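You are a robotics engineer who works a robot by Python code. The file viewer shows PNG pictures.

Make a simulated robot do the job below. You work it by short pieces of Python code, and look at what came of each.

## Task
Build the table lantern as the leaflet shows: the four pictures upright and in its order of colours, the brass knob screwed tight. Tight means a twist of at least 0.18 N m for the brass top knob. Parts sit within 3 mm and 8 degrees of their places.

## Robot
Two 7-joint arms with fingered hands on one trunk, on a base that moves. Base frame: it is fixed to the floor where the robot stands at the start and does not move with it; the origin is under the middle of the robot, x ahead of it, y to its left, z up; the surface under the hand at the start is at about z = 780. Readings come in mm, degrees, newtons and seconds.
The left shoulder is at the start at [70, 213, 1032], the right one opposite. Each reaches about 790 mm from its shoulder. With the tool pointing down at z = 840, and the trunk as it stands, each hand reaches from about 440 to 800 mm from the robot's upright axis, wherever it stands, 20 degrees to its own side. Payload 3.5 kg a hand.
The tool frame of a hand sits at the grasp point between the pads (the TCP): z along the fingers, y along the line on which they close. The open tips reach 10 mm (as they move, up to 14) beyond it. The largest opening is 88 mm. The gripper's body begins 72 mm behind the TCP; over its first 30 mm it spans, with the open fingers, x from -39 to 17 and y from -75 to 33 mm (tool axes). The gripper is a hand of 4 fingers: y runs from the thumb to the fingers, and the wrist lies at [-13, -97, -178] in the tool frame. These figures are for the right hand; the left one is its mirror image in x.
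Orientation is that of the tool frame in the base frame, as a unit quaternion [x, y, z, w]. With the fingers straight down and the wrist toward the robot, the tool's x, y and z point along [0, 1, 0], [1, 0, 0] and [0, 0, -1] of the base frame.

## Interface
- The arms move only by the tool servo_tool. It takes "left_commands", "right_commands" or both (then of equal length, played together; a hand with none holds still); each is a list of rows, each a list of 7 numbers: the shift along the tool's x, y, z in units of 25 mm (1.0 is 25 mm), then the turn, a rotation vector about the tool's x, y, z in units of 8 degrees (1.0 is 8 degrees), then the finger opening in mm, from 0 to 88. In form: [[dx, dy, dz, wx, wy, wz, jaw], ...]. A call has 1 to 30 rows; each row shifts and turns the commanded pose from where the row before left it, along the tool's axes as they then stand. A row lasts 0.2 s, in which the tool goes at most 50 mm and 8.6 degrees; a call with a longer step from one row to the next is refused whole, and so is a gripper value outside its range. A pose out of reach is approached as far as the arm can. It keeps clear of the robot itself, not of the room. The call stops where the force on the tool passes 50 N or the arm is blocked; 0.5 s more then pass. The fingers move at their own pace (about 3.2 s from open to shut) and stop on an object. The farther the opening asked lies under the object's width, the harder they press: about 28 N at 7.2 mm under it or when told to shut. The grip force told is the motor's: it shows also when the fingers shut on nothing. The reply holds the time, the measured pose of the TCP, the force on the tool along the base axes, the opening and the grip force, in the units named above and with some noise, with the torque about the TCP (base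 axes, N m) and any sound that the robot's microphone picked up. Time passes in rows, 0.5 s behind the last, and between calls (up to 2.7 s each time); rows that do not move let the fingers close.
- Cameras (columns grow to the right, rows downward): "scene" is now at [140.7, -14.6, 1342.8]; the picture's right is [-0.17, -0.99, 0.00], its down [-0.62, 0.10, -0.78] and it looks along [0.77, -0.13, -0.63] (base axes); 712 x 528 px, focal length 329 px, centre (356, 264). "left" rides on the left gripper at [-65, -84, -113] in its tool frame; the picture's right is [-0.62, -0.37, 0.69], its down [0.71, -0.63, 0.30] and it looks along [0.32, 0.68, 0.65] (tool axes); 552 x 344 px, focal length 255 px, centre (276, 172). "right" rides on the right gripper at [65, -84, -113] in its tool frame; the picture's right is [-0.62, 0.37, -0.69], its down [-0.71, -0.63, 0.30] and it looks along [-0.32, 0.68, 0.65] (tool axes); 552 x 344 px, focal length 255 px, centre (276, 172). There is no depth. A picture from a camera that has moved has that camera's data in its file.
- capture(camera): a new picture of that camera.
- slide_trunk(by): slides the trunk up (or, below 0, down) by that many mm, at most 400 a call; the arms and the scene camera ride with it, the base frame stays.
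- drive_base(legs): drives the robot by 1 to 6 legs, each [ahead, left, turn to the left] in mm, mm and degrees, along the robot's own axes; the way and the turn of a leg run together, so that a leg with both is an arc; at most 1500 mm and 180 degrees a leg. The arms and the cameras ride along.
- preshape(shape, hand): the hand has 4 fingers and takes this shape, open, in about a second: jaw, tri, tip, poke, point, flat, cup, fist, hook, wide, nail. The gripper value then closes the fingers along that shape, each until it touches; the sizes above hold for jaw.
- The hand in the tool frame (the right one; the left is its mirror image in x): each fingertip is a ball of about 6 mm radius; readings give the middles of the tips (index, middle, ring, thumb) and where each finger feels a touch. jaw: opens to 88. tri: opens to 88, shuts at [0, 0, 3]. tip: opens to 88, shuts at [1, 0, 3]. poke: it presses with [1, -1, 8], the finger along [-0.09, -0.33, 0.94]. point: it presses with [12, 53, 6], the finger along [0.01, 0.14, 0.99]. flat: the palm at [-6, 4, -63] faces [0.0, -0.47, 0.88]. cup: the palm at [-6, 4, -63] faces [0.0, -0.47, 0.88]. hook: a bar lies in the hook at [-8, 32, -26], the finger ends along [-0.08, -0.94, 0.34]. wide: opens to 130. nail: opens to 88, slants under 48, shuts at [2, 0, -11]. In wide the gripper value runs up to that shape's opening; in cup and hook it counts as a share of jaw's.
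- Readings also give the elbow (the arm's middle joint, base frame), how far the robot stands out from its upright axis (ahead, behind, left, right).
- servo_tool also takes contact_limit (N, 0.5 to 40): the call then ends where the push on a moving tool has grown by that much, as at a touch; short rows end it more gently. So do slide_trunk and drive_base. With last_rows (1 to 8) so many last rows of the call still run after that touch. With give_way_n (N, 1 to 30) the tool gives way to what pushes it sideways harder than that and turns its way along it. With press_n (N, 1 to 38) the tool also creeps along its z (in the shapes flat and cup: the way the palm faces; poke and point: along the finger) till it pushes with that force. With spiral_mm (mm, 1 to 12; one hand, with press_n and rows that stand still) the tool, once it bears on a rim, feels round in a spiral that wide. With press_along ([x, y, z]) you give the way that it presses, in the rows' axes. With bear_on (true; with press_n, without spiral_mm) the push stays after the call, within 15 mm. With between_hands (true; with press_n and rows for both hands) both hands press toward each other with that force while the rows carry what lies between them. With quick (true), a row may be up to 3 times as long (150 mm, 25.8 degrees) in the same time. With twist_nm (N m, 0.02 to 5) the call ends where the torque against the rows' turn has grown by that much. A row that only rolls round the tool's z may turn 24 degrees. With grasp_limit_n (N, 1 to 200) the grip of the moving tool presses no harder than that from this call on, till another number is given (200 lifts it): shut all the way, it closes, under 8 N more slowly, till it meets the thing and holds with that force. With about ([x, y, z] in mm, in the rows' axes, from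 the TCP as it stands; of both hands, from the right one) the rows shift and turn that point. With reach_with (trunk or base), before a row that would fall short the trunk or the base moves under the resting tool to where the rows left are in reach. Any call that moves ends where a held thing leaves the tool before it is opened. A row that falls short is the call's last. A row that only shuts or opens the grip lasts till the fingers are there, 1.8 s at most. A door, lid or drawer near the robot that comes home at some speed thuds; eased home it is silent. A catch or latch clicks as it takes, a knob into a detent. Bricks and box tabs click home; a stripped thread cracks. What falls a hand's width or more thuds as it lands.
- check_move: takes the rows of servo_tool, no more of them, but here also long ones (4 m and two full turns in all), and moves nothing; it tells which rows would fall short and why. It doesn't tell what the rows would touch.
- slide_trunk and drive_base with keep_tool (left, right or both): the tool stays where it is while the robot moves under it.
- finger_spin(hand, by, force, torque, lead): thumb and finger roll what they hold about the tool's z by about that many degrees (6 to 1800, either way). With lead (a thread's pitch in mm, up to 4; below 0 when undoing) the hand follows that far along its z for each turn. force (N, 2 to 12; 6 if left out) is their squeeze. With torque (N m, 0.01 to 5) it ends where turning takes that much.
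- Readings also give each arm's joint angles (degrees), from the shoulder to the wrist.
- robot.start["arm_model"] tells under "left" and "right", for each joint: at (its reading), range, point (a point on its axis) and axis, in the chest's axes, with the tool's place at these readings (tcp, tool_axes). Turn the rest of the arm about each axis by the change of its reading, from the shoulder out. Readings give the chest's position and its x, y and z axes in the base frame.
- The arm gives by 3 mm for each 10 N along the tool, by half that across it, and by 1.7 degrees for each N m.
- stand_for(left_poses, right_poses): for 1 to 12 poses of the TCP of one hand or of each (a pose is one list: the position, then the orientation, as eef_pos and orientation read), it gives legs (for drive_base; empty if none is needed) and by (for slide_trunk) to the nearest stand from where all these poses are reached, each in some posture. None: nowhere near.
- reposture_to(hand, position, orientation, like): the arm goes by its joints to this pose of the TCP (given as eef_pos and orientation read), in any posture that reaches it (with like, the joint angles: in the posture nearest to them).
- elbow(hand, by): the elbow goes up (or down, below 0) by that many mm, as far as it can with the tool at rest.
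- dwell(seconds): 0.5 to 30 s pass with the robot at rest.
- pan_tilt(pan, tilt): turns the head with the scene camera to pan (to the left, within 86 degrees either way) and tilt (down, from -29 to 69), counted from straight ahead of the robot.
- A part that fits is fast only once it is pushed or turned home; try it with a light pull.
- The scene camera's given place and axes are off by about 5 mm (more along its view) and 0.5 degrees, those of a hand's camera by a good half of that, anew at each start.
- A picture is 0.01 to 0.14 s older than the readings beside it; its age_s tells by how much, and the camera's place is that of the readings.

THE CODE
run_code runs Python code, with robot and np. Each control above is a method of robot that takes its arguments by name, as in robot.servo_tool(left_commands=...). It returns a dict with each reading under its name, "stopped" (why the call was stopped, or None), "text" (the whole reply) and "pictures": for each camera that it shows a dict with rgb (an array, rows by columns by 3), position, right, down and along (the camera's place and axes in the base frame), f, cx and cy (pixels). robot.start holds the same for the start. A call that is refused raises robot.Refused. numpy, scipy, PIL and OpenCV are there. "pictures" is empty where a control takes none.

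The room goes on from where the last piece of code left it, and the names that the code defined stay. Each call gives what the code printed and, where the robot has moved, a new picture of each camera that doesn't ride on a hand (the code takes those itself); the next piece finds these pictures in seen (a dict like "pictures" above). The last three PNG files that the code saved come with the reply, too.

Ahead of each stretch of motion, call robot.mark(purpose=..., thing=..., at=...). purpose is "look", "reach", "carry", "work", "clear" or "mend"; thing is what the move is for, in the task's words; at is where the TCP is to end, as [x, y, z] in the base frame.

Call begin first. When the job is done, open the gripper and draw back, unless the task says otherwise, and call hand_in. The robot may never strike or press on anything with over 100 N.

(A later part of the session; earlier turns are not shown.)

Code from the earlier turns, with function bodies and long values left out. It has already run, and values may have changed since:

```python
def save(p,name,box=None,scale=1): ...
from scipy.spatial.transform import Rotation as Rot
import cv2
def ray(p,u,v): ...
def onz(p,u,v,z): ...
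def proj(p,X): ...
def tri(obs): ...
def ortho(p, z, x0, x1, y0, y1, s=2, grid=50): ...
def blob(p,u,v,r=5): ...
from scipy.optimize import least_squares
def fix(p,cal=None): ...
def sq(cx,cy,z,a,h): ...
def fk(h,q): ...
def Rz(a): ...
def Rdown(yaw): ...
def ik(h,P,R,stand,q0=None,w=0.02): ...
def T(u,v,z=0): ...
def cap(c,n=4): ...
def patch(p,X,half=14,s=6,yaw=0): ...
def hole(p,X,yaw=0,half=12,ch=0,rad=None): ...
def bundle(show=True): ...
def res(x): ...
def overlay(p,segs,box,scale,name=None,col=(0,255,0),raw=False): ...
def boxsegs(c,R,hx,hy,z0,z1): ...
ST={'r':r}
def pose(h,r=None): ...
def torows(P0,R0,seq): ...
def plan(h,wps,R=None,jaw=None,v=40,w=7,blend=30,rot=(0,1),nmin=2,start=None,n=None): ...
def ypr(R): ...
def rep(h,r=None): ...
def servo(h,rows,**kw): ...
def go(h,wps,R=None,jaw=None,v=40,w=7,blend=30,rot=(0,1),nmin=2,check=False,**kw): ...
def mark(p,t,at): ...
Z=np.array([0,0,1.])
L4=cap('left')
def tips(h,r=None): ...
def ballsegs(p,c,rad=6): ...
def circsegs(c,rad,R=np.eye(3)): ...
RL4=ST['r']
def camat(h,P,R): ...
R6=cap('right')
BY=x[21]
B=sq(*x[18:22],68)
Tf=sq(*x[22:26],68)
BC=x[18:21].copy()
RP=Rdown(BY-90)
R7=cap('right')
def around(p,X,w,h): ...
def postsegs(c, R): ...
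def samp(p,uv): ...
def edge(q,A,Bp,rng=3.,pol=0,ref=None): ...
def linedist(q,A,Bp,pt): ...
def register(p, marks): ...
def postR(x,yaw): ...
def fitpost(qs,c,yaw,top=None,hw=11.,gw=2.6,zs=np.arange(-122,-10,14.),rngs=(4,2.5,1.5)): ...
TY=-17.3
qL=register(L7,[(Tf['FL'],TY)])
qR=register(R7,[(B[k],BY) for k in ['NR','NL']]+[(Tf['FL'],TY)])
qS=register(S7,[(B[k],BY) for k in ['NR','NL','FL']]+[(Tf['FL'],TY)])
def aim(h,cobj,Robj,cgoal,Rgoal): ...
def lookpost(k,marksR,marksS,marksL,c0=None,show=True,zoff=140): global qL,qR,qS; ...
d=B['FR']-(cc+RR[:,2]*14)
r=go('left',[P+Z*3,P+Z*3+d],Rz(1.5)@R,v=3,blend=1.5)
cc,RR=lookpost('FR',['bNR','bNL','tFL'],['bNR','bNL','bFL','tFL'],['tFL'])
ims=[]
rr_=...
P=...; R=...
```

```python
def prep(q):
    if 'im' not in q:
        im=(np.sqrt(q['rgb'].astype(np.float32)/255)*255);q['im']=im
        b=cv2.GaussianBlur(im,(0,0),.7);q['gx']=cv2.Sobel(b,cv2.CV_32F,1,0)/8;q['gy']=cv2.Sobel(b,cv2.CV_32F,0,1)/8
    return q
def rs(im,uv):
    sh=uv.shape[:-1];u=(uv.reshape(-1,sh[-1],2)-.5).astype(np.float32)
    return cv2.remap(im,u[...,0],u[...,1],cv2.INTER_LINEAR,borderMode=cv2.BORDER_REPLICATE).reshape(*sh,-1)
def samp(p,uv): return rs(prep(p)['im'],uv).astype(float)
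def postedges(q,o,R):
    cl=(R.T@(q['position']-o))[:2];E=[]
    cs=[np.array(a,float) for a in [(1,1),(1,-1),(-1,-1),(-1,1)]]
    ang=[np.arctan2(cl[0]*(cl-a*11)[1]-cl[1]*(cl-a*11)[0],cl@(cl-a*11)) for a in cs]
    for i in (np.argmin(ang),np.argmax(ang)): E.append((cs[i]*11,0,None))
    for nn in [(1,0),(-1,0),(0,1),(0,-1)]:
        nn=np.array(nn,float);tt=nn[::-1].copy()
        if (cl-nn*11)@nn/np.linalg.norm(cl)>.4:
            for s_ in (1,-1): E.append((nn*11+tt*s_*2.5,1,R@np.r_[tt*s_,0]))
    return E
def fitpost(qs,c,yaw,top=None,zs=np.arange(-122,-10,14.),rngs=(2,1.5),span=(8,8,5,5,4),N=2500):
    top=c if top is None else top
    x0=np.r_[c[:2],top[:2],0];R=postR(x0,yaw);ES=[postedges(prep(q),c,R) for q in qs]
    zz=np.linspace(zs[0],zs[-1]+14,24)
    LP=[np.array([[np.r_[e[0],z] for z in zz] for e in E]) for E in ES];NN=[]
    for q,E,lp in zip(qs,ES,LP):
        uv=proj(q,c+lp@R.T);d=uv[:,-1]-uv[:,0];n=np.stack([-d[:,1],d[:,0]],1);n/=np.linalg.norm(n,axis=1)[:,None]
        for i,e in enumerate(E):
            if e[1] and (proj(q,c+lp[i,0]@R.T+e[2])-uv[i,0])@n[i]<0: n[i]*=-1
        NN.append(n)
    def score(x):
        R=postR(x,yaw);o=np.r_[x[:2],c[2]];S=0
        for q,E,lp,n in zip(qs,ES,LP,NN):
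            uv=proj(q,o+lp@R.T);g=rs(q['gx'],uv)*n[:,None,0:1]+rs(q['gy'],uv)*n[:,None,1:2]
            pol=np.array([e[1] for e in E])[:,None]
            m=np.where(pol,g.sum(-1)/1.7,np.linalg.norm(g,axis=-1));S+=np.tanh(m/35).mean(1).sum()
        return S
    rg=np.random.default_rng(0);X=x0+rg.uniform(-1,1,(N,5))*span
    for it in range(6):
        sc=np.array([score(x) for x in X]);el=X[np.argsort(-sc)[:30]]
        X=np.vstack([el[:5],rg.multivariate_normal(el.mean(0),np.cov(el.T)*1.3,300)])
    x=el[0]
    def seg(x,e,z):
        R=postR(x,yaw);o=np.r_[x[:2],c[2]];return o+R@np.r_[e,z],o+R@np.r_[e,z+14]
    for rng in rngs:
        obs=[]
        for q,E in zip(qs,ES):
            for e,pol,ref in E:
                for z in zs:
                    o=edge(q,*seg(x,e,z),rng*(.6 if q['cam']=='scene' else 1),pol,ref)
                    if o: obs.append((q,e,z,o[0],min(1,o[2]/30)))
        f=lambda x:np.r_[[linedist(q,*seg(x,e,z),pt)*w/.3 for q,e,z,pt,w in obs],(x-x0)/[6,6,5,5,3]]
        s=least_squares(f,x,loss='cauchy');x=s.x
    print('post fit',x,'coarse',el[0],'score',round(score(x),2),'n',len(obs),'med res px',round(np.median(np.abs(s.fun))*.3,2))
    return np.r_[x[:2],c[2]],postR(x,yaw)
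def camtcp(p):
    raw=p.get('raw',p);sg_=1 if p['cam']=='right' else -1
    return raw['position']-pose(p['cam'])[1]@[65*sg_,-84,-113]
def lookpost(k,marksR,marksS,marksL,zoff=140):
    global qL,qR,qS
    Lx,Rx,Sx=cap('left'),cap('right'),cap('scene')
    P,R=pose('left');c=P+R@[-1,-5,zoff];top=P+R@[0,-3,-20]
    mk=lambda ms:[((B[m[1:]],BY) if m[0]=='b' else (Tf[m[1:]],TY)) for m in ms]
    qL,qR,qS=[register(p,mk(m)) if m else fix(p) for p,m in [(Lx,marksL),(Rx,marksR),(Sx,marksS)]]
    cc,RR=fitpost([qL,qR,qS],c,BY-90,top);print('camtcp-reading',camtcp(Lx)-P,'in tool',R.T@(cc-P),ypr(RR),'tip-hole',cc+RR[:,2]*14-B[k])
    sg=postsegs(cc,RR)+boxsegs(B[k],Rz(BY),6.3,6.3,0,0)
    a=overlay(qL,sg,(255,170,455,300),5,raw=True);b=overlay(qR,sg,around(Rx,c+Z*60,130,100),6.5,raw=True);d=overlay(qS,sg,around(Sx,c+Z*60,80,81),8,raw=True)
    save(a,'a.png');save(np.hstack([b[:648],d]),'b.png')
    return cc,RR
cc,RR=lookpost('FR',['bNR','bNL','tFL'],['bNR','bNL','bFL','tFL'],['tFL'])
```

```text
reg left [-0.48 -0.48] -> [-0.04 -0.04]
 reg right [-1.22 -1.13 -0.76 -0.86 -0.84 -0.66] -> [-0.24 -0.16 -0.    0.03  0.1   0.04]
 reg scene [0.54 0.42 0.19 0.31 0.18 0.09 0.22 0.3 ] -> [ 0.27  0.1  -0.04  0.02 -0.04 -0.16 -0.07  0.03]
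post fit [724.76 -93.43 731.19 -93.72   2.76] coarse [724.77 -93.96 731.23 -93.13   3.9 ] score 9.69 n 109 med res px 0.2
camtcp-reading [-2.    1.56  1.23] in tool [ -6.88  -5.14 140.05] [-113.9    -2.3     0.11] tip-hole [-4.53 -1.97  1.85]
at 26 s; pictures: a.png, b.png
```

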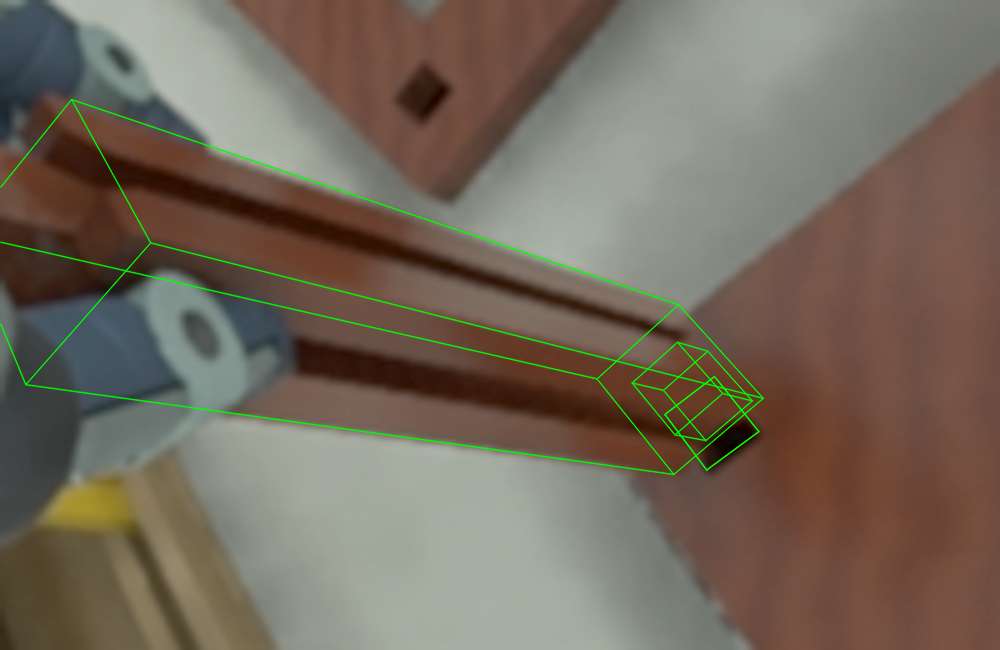

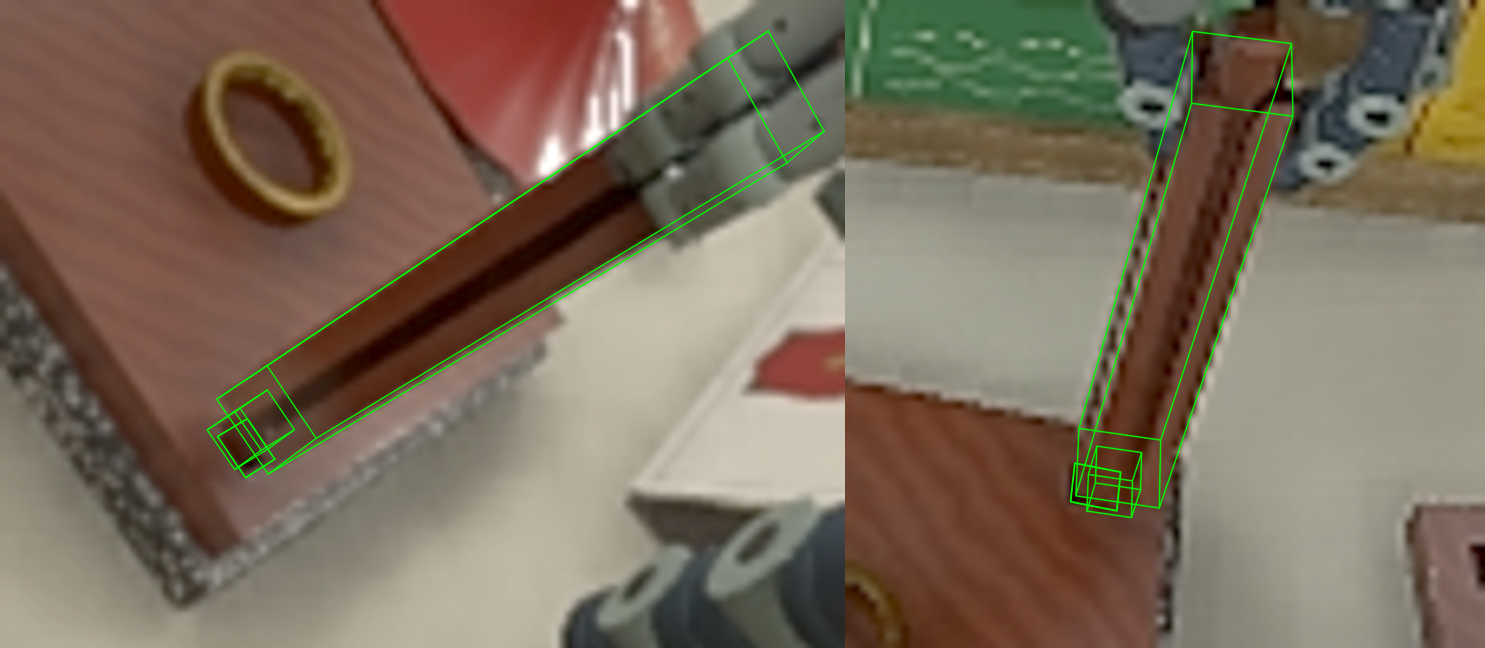

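```python
P,R=pose('left');tip=cc+RR[:,2]*14
D=Rot.from_rotvec(Rot.from_matrix(RP@RR.T).as_rotvec()*.6).as_matrix()
Pg=B['FR']+Z*2.5+D@(P-tip)
r=go('left',[Pg],D@R,v=3,nmin=3,grasp_limit_n=12);print(Pg,r['left_fingertips'])
cc,RR=lookpost('FR',['bNR','bNL','tFL'],['bNR','bNL','bFL','tFL'],['tFL'])
```

```text
left t 27.1 pos [731.8 -95.3 971.7] yaw/lean [-117.08    0.29   -1.25] F [0.2, 0.6, -0.9] M [-0.02, -0.01, 0.01] w 13.5 g 8.5 stopped: None
    left_touch : [[-6.6, 5.5, 2.4], [7.2, 6.2, 3.1], None, [-1.0, -14.8, 1.0]]
    left joints allow a turn about the tool's z of : [20.0, -20.0]
[732.09 -96.13 970.99] [[-7.2, 10.3, 2.8], [6.8, 10.0, 3.0], [20.8, -3.4, -56.0], [-1.9, -15.0, 1.6]]
 reg left [-1.01  0.47] -> [-0.07  0.04]
 reg right [-1.15 -1.06 -0.65 -0.83 -0.86 -0.7 ] -> [-0.24 -0.11  0.04  0.02  0.05  0.01]
 reg scene [0.59 0.37 0.15 0.27 0.24 0.08 0.2  0.29] -> [ 0.32  0.08 -0.08  0.01  0.01 -0.14 -0.09  0.04]
post fit [731.27 -92.51 732.63 -90.67  -0.49] coarse [731.43 -93.83 732.59 -90.03  -1.4 ] score 9.97 n 110 med res px 0.16
camtcp-reading [-1.59 -0.11 -2.1 ] in tool [ -3.76  -4.64 139.97] [-117.18   -0.49   -0.66] tip-hole [ 2.41 -1.23  3.34]
at 27 s; pictures: scene, a.png, b.png
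```

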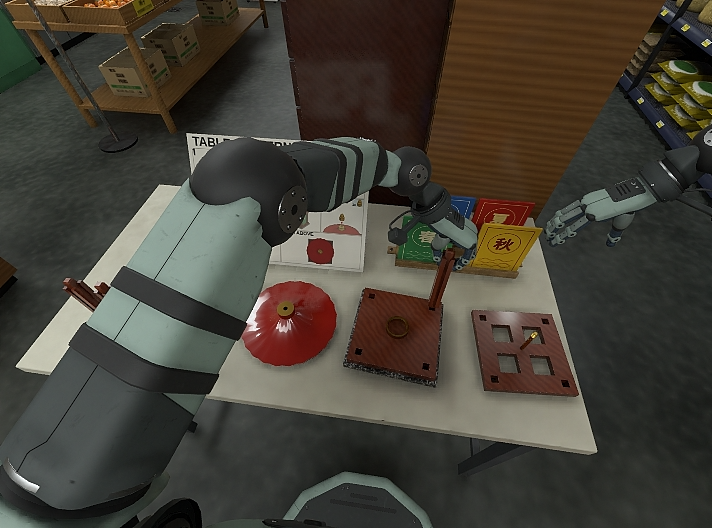

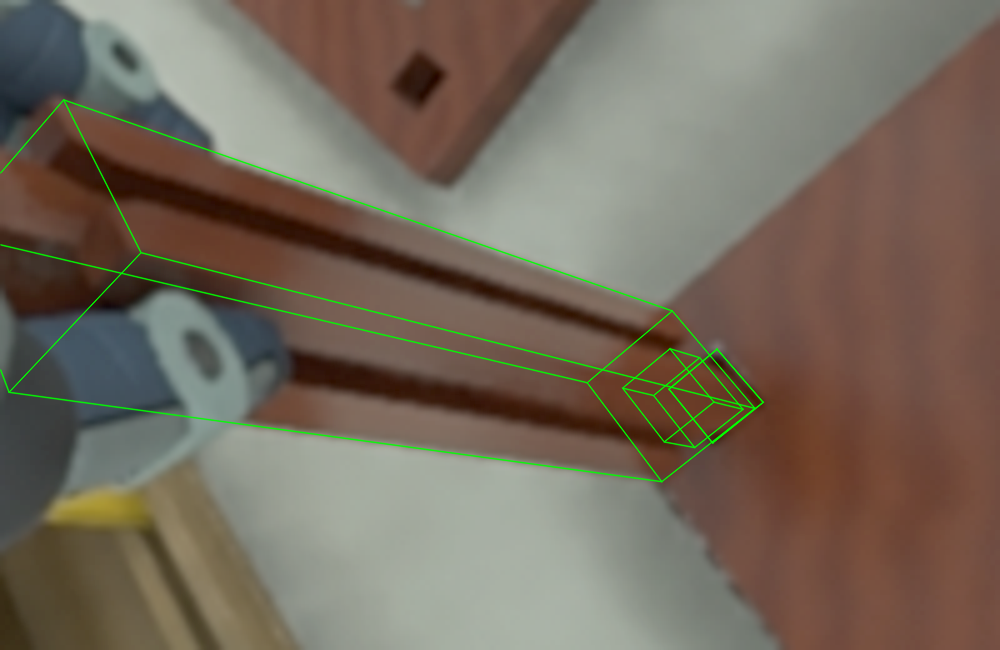

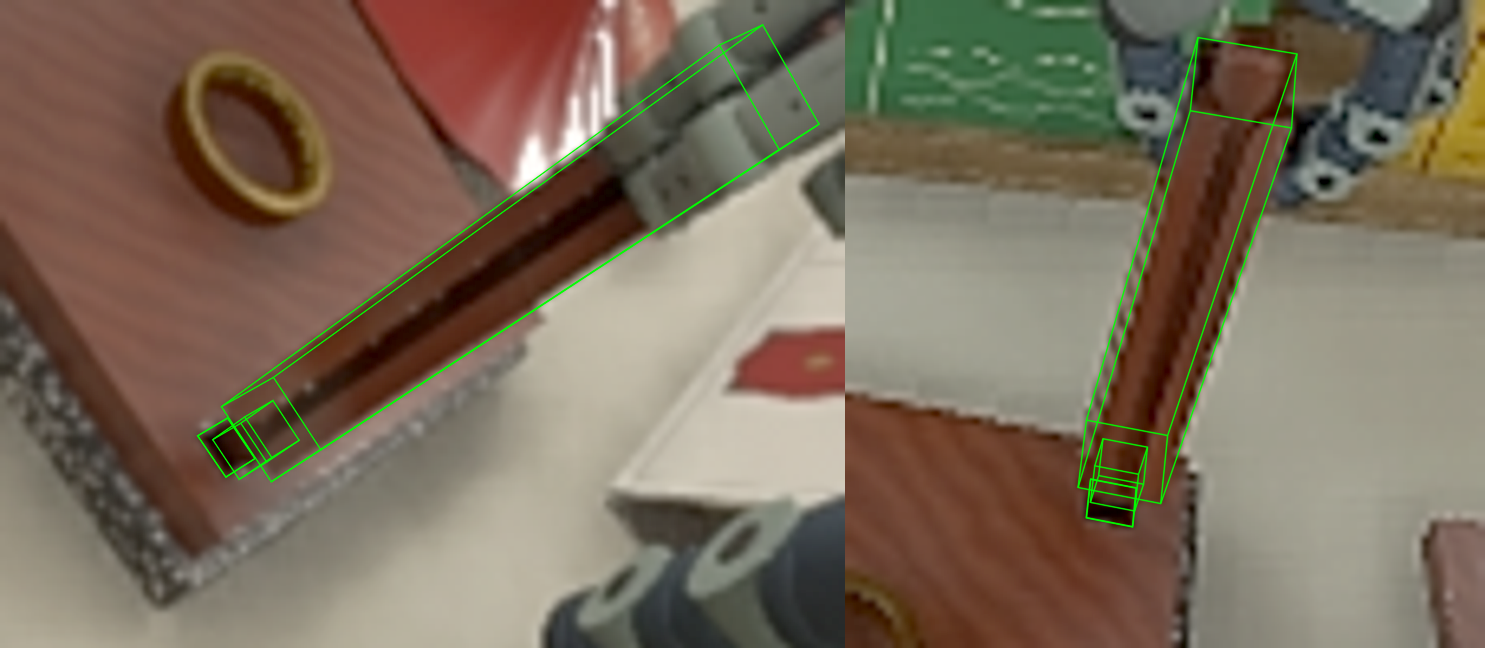

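```python
P,R=pose('left');d=B['FR']-(cc+RR[:,2]*14);d[2]=0
mark('carry','first post',P+d-Z*17)
seq=[(P+d*.9,R,0),(P+d*.9-Z*1,R,0)]+[(P+d*.9-Z*(1+3*i),R,0) for i in range(1,8)]
r=servo('left',torows(P,R,seq),contact_limit=5);print(r['left_fingertips'])
cc,RR=lookpost('FR',['bNR','bNL','tFL'],['bNR','bNL','bFL','tFL'],['tFL'])
```

```text
left t 29.6 pos [729.8 -94.5 953.9] yaw/lean [-116.97    0.29   -1.25] F [0.7, -0.9, 0.5] M [0.0, -0.02, -0.02] w 13.1 g 10.9 stopped: stopped in row 9 (left hand): the force on the tool changed by as much as was asked; the commanded pose now lies on the row's line, as far along as the tool got
    left_touch : [[-6.8, 6.3, 2.8], [6.8, 6.1, 2.3], None, [-2.0, -15.0, 2.0]]
    left joints allow a turn about the tool's z of : [20.0, -20.0]
    stopped in row 9 (left hand) : the force on the tool changed by as much as was asked; the commanded pose now lies on the row's line, as far along as the tool got
[[-7.2, 10.3, 2.8], [6.8, 10.0, 3.0], [20.8, -3.4, -56.0], [-2.1, -14.4, 0.9]]
 reg left [-0.85  0.19] -> [-0.06  0.02]
 reg right [-1.2  -1.03 -0.68 -0.76 -0.89 -0.66] -> [-0.26 -0.13  0.04  0.05  0.06  0.01]
 reg scene [0.53 0.41 0.15 0.28 0.24 0.13 0.22 0.3 ] -> [ 0.25  0.1  -0.08 -0.    0.01 -0.12 -0.07  0.03]
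post fit [729.01 -91.03 730.25 -89.35   0.37] coarse [729.09 -91.74 730.17 -89.06  -0.02] score 9.7 n 112 med res px 0.14
camtcp-reading [-1.28  0.82  0.  ] in tool [ -4.3   -5.14 139.95] [-116.32   -0.45   -0.6 ] tip-hole [  0.16   0.27 -14.46]
at 30 s; pictures: scene, a.png, b.png
```

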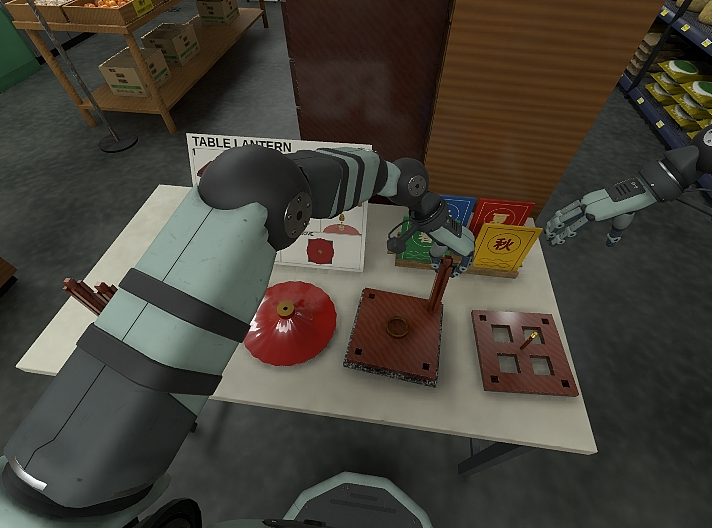

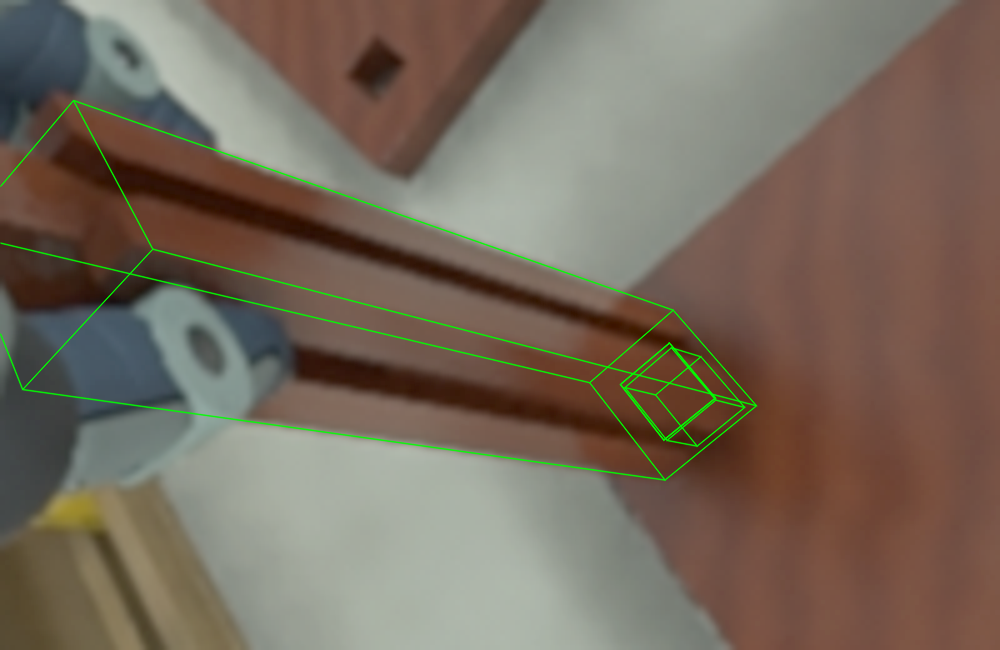

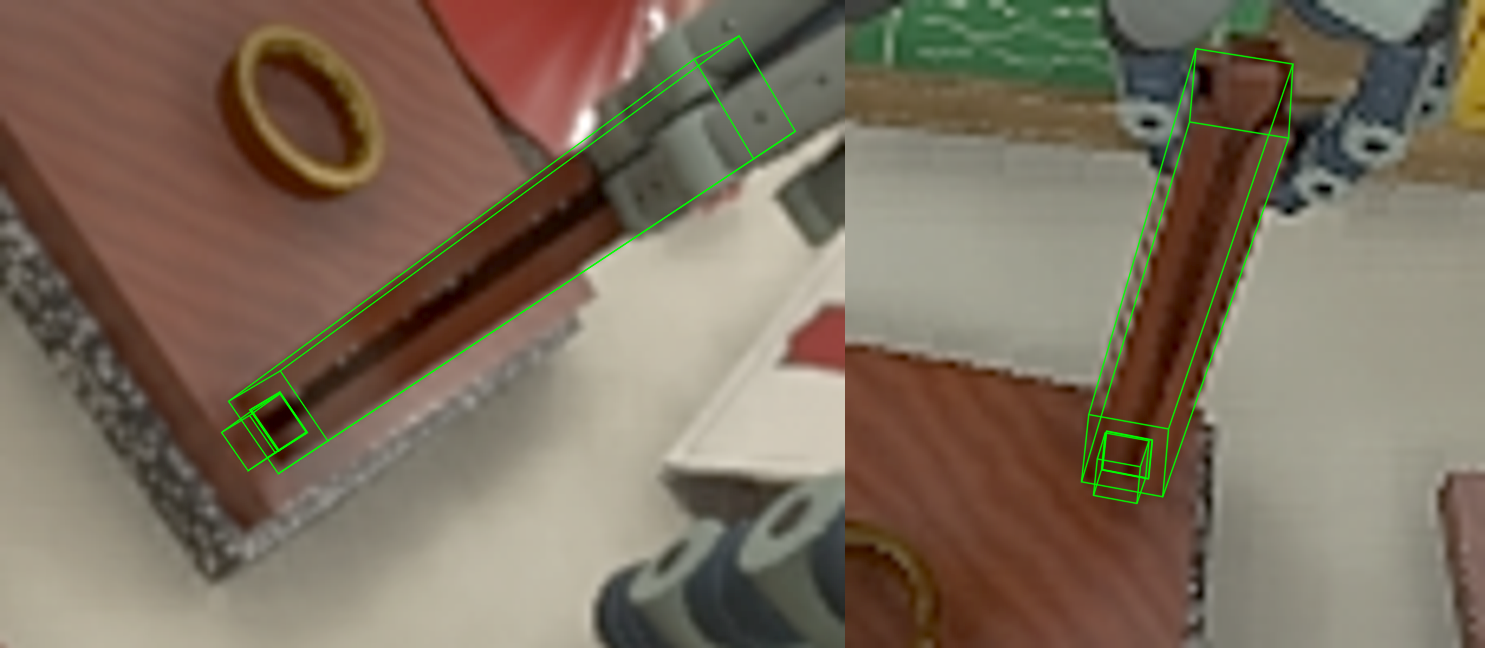

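```python
P,R=pose('left');mark('work','first post (press home)',P)
d=np.array([-1.0,-1.4,0])
rows=torows(P,R,[(P+d,R,0)])+[[0,0,0,0,0,0,0]]*4
r=servo('left',rows,press_n=15,grasp_limit_n=20);print(r['text'].split('head pan')[1])
La=cap('left');Ra=cap('right')
overlay(La,[],(255,170,455,300),5,'a.png');overlay(Ra,[],around(Ra,B['FR']+Z*10,50,40),20,'b.png');
```

```text
left t 31.1 pos [729.1 -96.2 952.6] yaw/lean [-117.08    0.6    -1.44] F [-0.6, 1.1, 13.2] M [0.11, 0.02, -0.04] w 11.4 g 20.6 stopped: None
    left_mean force : [0.58, 0.7, 13.03]
    left_touch : [[-7.5, 5.9, 2.7], [7.6, 6.9, 3.0], None, [-0.7, -15.0, 0.4]]
    right_mean force : [-0.14, -0.1, 0.05]
    left joints allow a turn about the tool's z of : [30.0, -20.0]
, tilt: [8.0, 51.9]
at 31 s; pictures: scene, a.png, b.png
```

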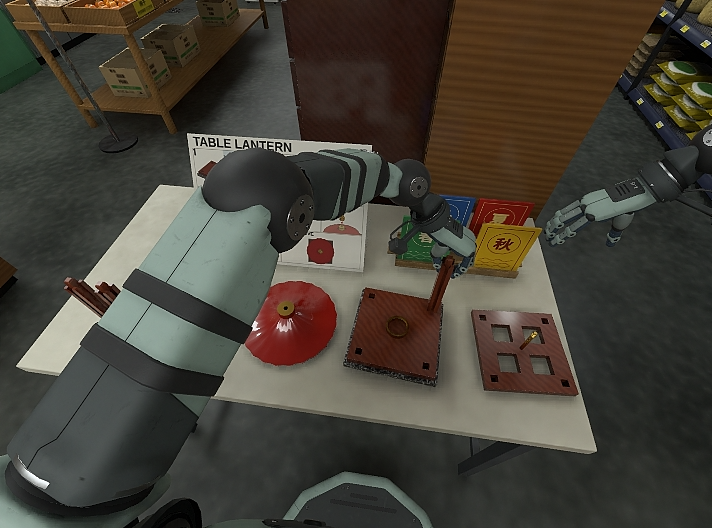

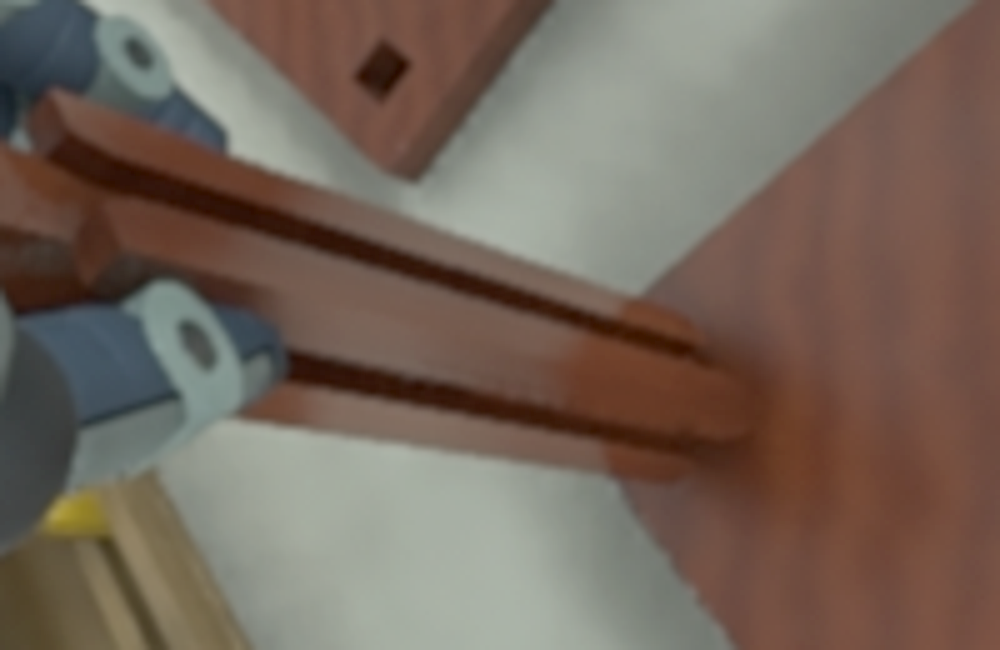

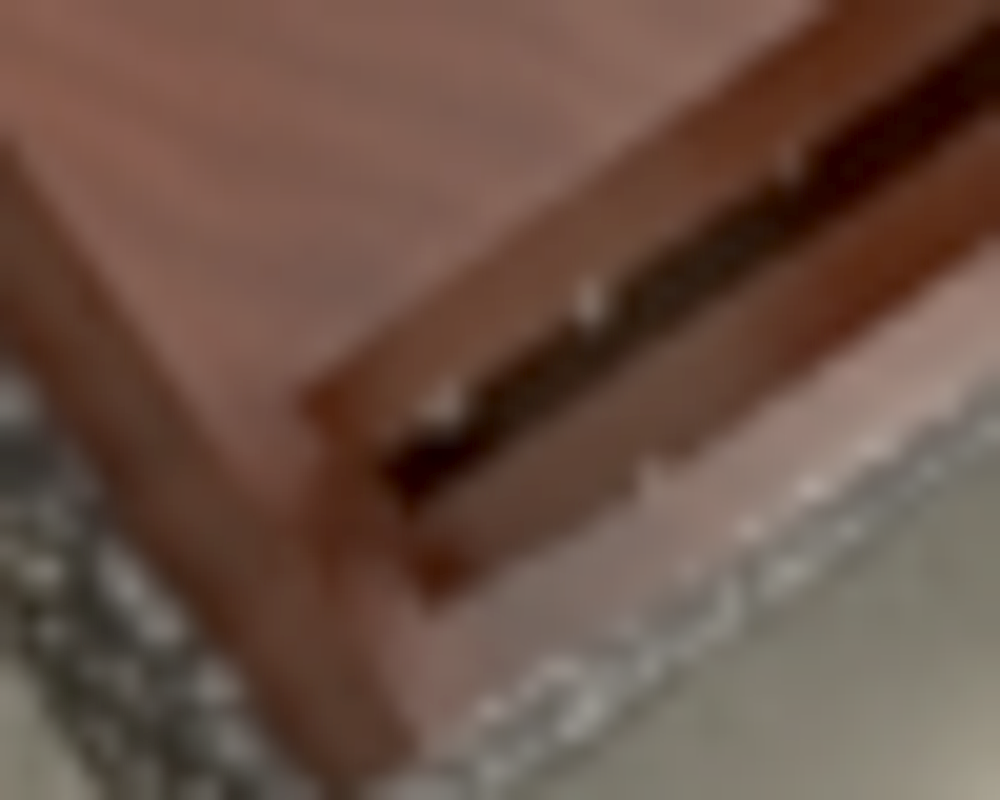

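```python
r=servo('left',[[0,0,-1/25,0,0,0,0]]*3,contact_limit=3,grasp_limit_n=12);print(r['text'].split('head pan')[1])
La=cap('left');Rb=cap('right')
overlay(La,[],(255,170,455,300),5,'a.png');overlay(Rb,[],around(Ra,B['FR']+Z*10,50,40),20,'b.png');
```

```text
left t 32.1 pos [728.8 -94.8 953.6] yaw/lean [-117.19    0.56   -1.08] F [0.3, -0.3, 1.7] M [0.0, -0.08, -0.02] w 11.0 g 13.9 stopped: stopped in row 2 (left hand): the force on the tool changed by as much as was asked; the commanded pose now lies on the row's line, as far along as the tool got
    left_touch : [[-7.1, 6.2, 3.8], [7.5, 6.5, 3.6], None, [-2.3, -14.5, 0.8]]
    left joints allow a turn about the tool's z of : [20.0, -20.0]
    stopped in row 2 (left hand) : the force on the tool changed by as much as was asked; the commanded pose now lies on the row's line, as far along as the tool got
, tilt: [8.0, 51.9]
stopped in row 2 (left hand): the force on the tool changed by as much as was asked; the commanded pose now lies on the row's line, as far along as the tool got
at 32 s; pictures: scene, a.png, b.png
```

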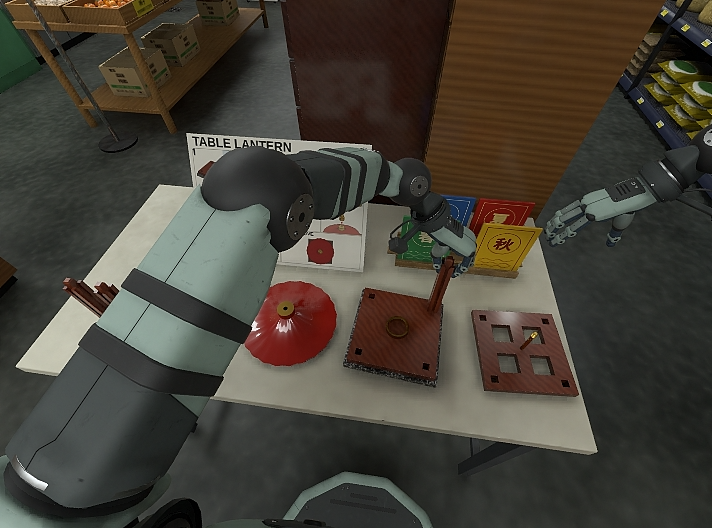

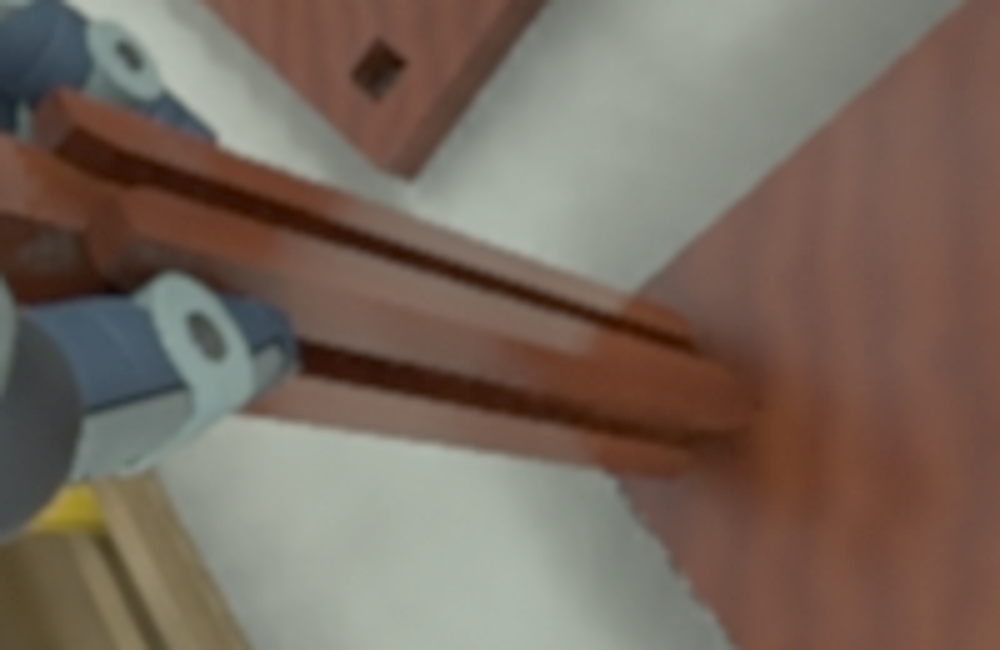

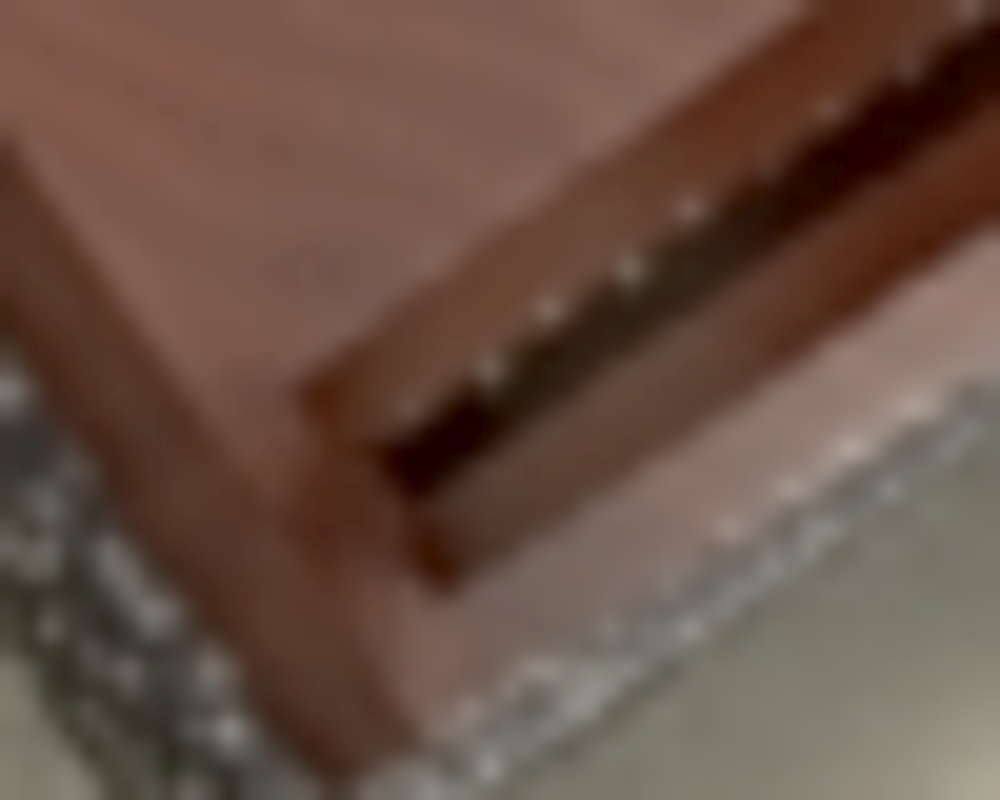

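```python
r=servo('left',[[0,0,-1.25/25,0,0,0,0]]*2+[[0]*7]*3);print(r['text'].split('head pan')[1])
La=cap('left');Rb=cap('right')
overlay(La,[],(255,170,455,300),5,'a.png');overlay(Rb,[],around(Ra,B['FR']+Z*10,50,40),20,'b.png');
```

```text
left t 33.1 pos [728.8 -95.5 954. ] yaw/lean [-117.19    0.56   -1.08] F [0.3, -0.4, -0.5] M [-0.03, -0.01, 0.0] w 12.3 g 8.5 stopped: None
    left_mean force : [0.39, -0.18, -0.73]
    left_touch : [[-7.3, 6.2, 3.6], [6.3, 6.1, 3.2], None, [-1.9, -15.4, 0.8]]
    right_mean force : [-0.12, 0.13, 0.37]
    left joints allow a turn about the tool's z of : [20.0, -20.0]
, tilt: [8.0, 51.9]
at 33 s; pictures: scene, a.png, b.png
```

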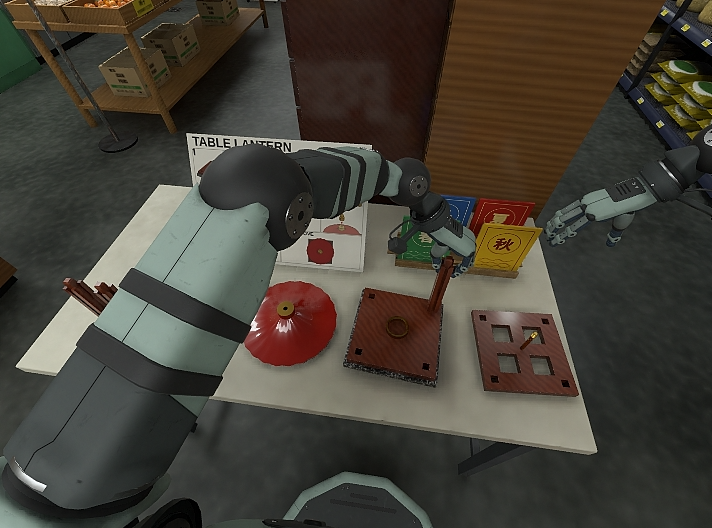

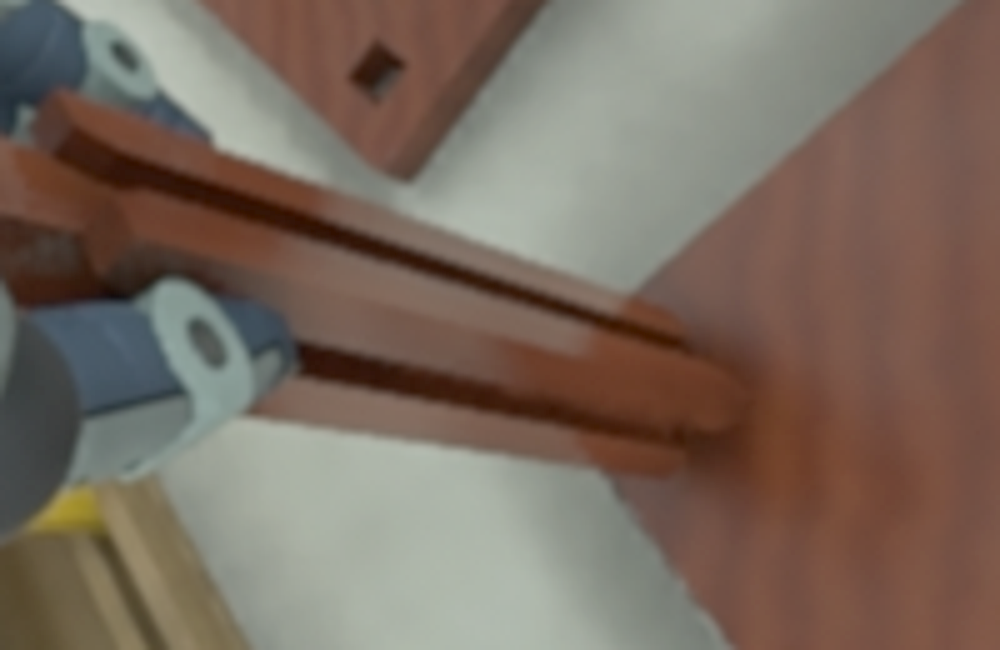

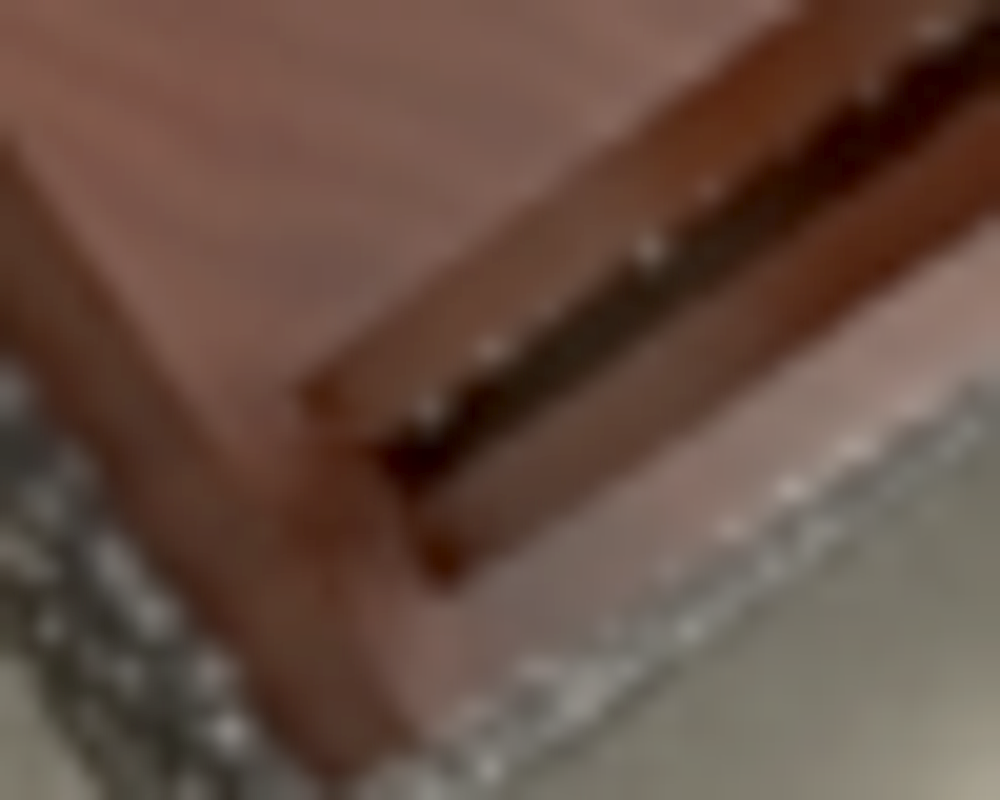

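```python
r=servo('left',[[0,0,-1.5/25,0,0,0,0]]*2+[[0]*7]*3);print(r['text'].split('head pan')[1])
La=cap('left');Rb=cap('right')
overlay(Rb,[],around(Ra,B['FR']+Z*10,50,40),20,'b.png');
```

```text
left t 34.2 pos [728.8 -95.1 957.6] yaw/lean [-117.19    0.65   -1.22] F [0.6, -0.1, -0.3] M [-0.01, -0.05, -0.05] w 13.0 g 8.2 stopped: None
    left_mean force : [0.12, 0.0, -0.3]
    left_touch : [[-7.2, 5.9, 3.1], [5.4, 6.0, 3.2], None, [-1.7, -14.7, 1.6]]
    right_mean force : [-0.21, -0.4, -0.25]
    left joints allow a turn about the tool's z of : [20.0, -20.0]
, tilt: [8.0, 51.9]
at 34 s; pictures: scene, b.png
```

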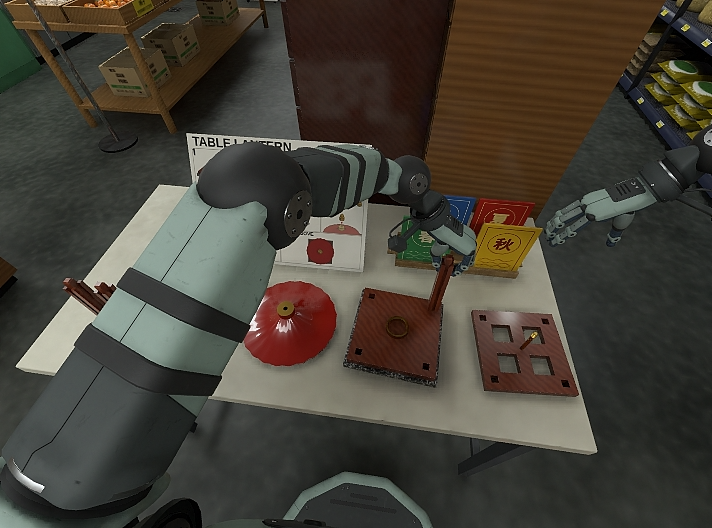

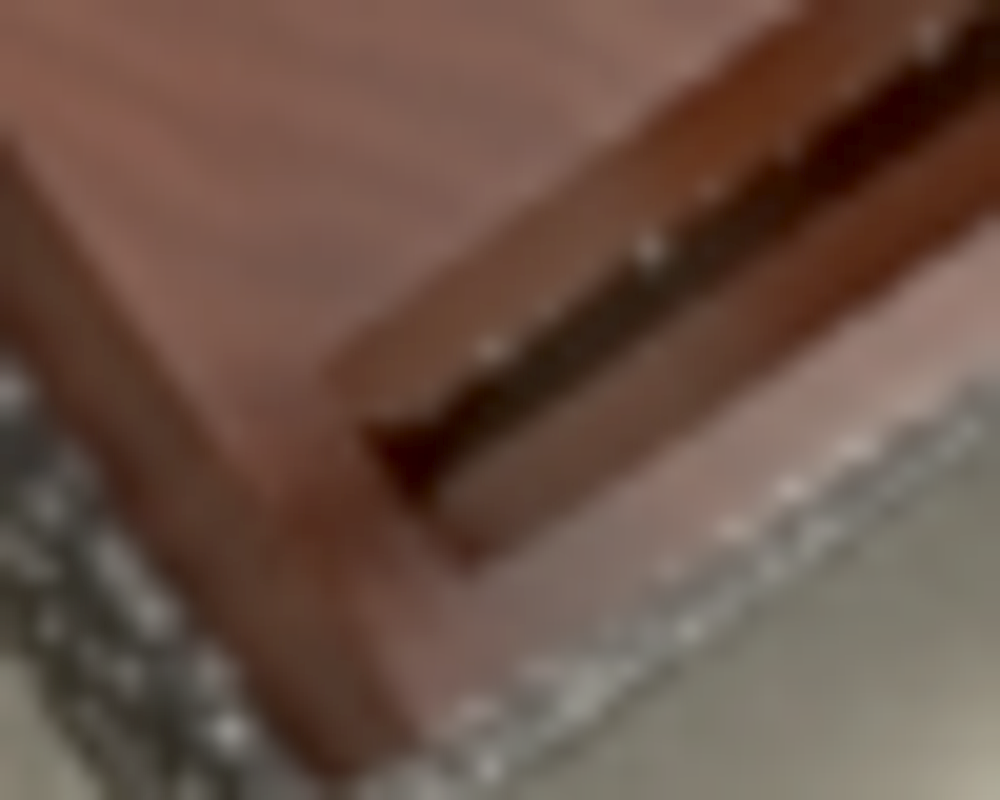

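```python
mk=lambda ms:[((B[m[1:]],BY) if m[0]=='b' else (Tf[m[1:]],TY)) for m in ms]
q=register(Ra,mk(['bNR','bNL','tFL']))
bx=around(Ra,B['FR']+Z*5,36,30)
a=overlay(q,boxsegs(B['FR'],Rz(BY),11,11,0,0),bx,20,raw=True)
q7=register(R7,mk(['bNR','bNL','tFL']))
b=overlay(q7,boxsegs(B['FR'],Rz(BY),6.3,6.3,0,0),bx,20,raw=True)
save(np.hstack([a,b]),'a.png')
q6=fix(R6)
overlay(q6,boxsegs(BC,Rz(BY),85,85,-14,0)+boxsegs(BC,Rz(BY),90,90,-32,-14),(140,30,290,170),8,'b.png',raw=True);
```

```text
reg right [-0.78 -0.49 -0.55 -0.55 -0.64 -0.05] -> [-0.07 -0.04 -0.03 -0.11  0.04  0.12]
 reg right [-1.12 -1.13 -0.7  -0.9  -0.74 -0.79] -> [-0.23 -0.12 -0.01  0.03  0.1   0.01]
at 34 s; pictures: a.png, b.png
```

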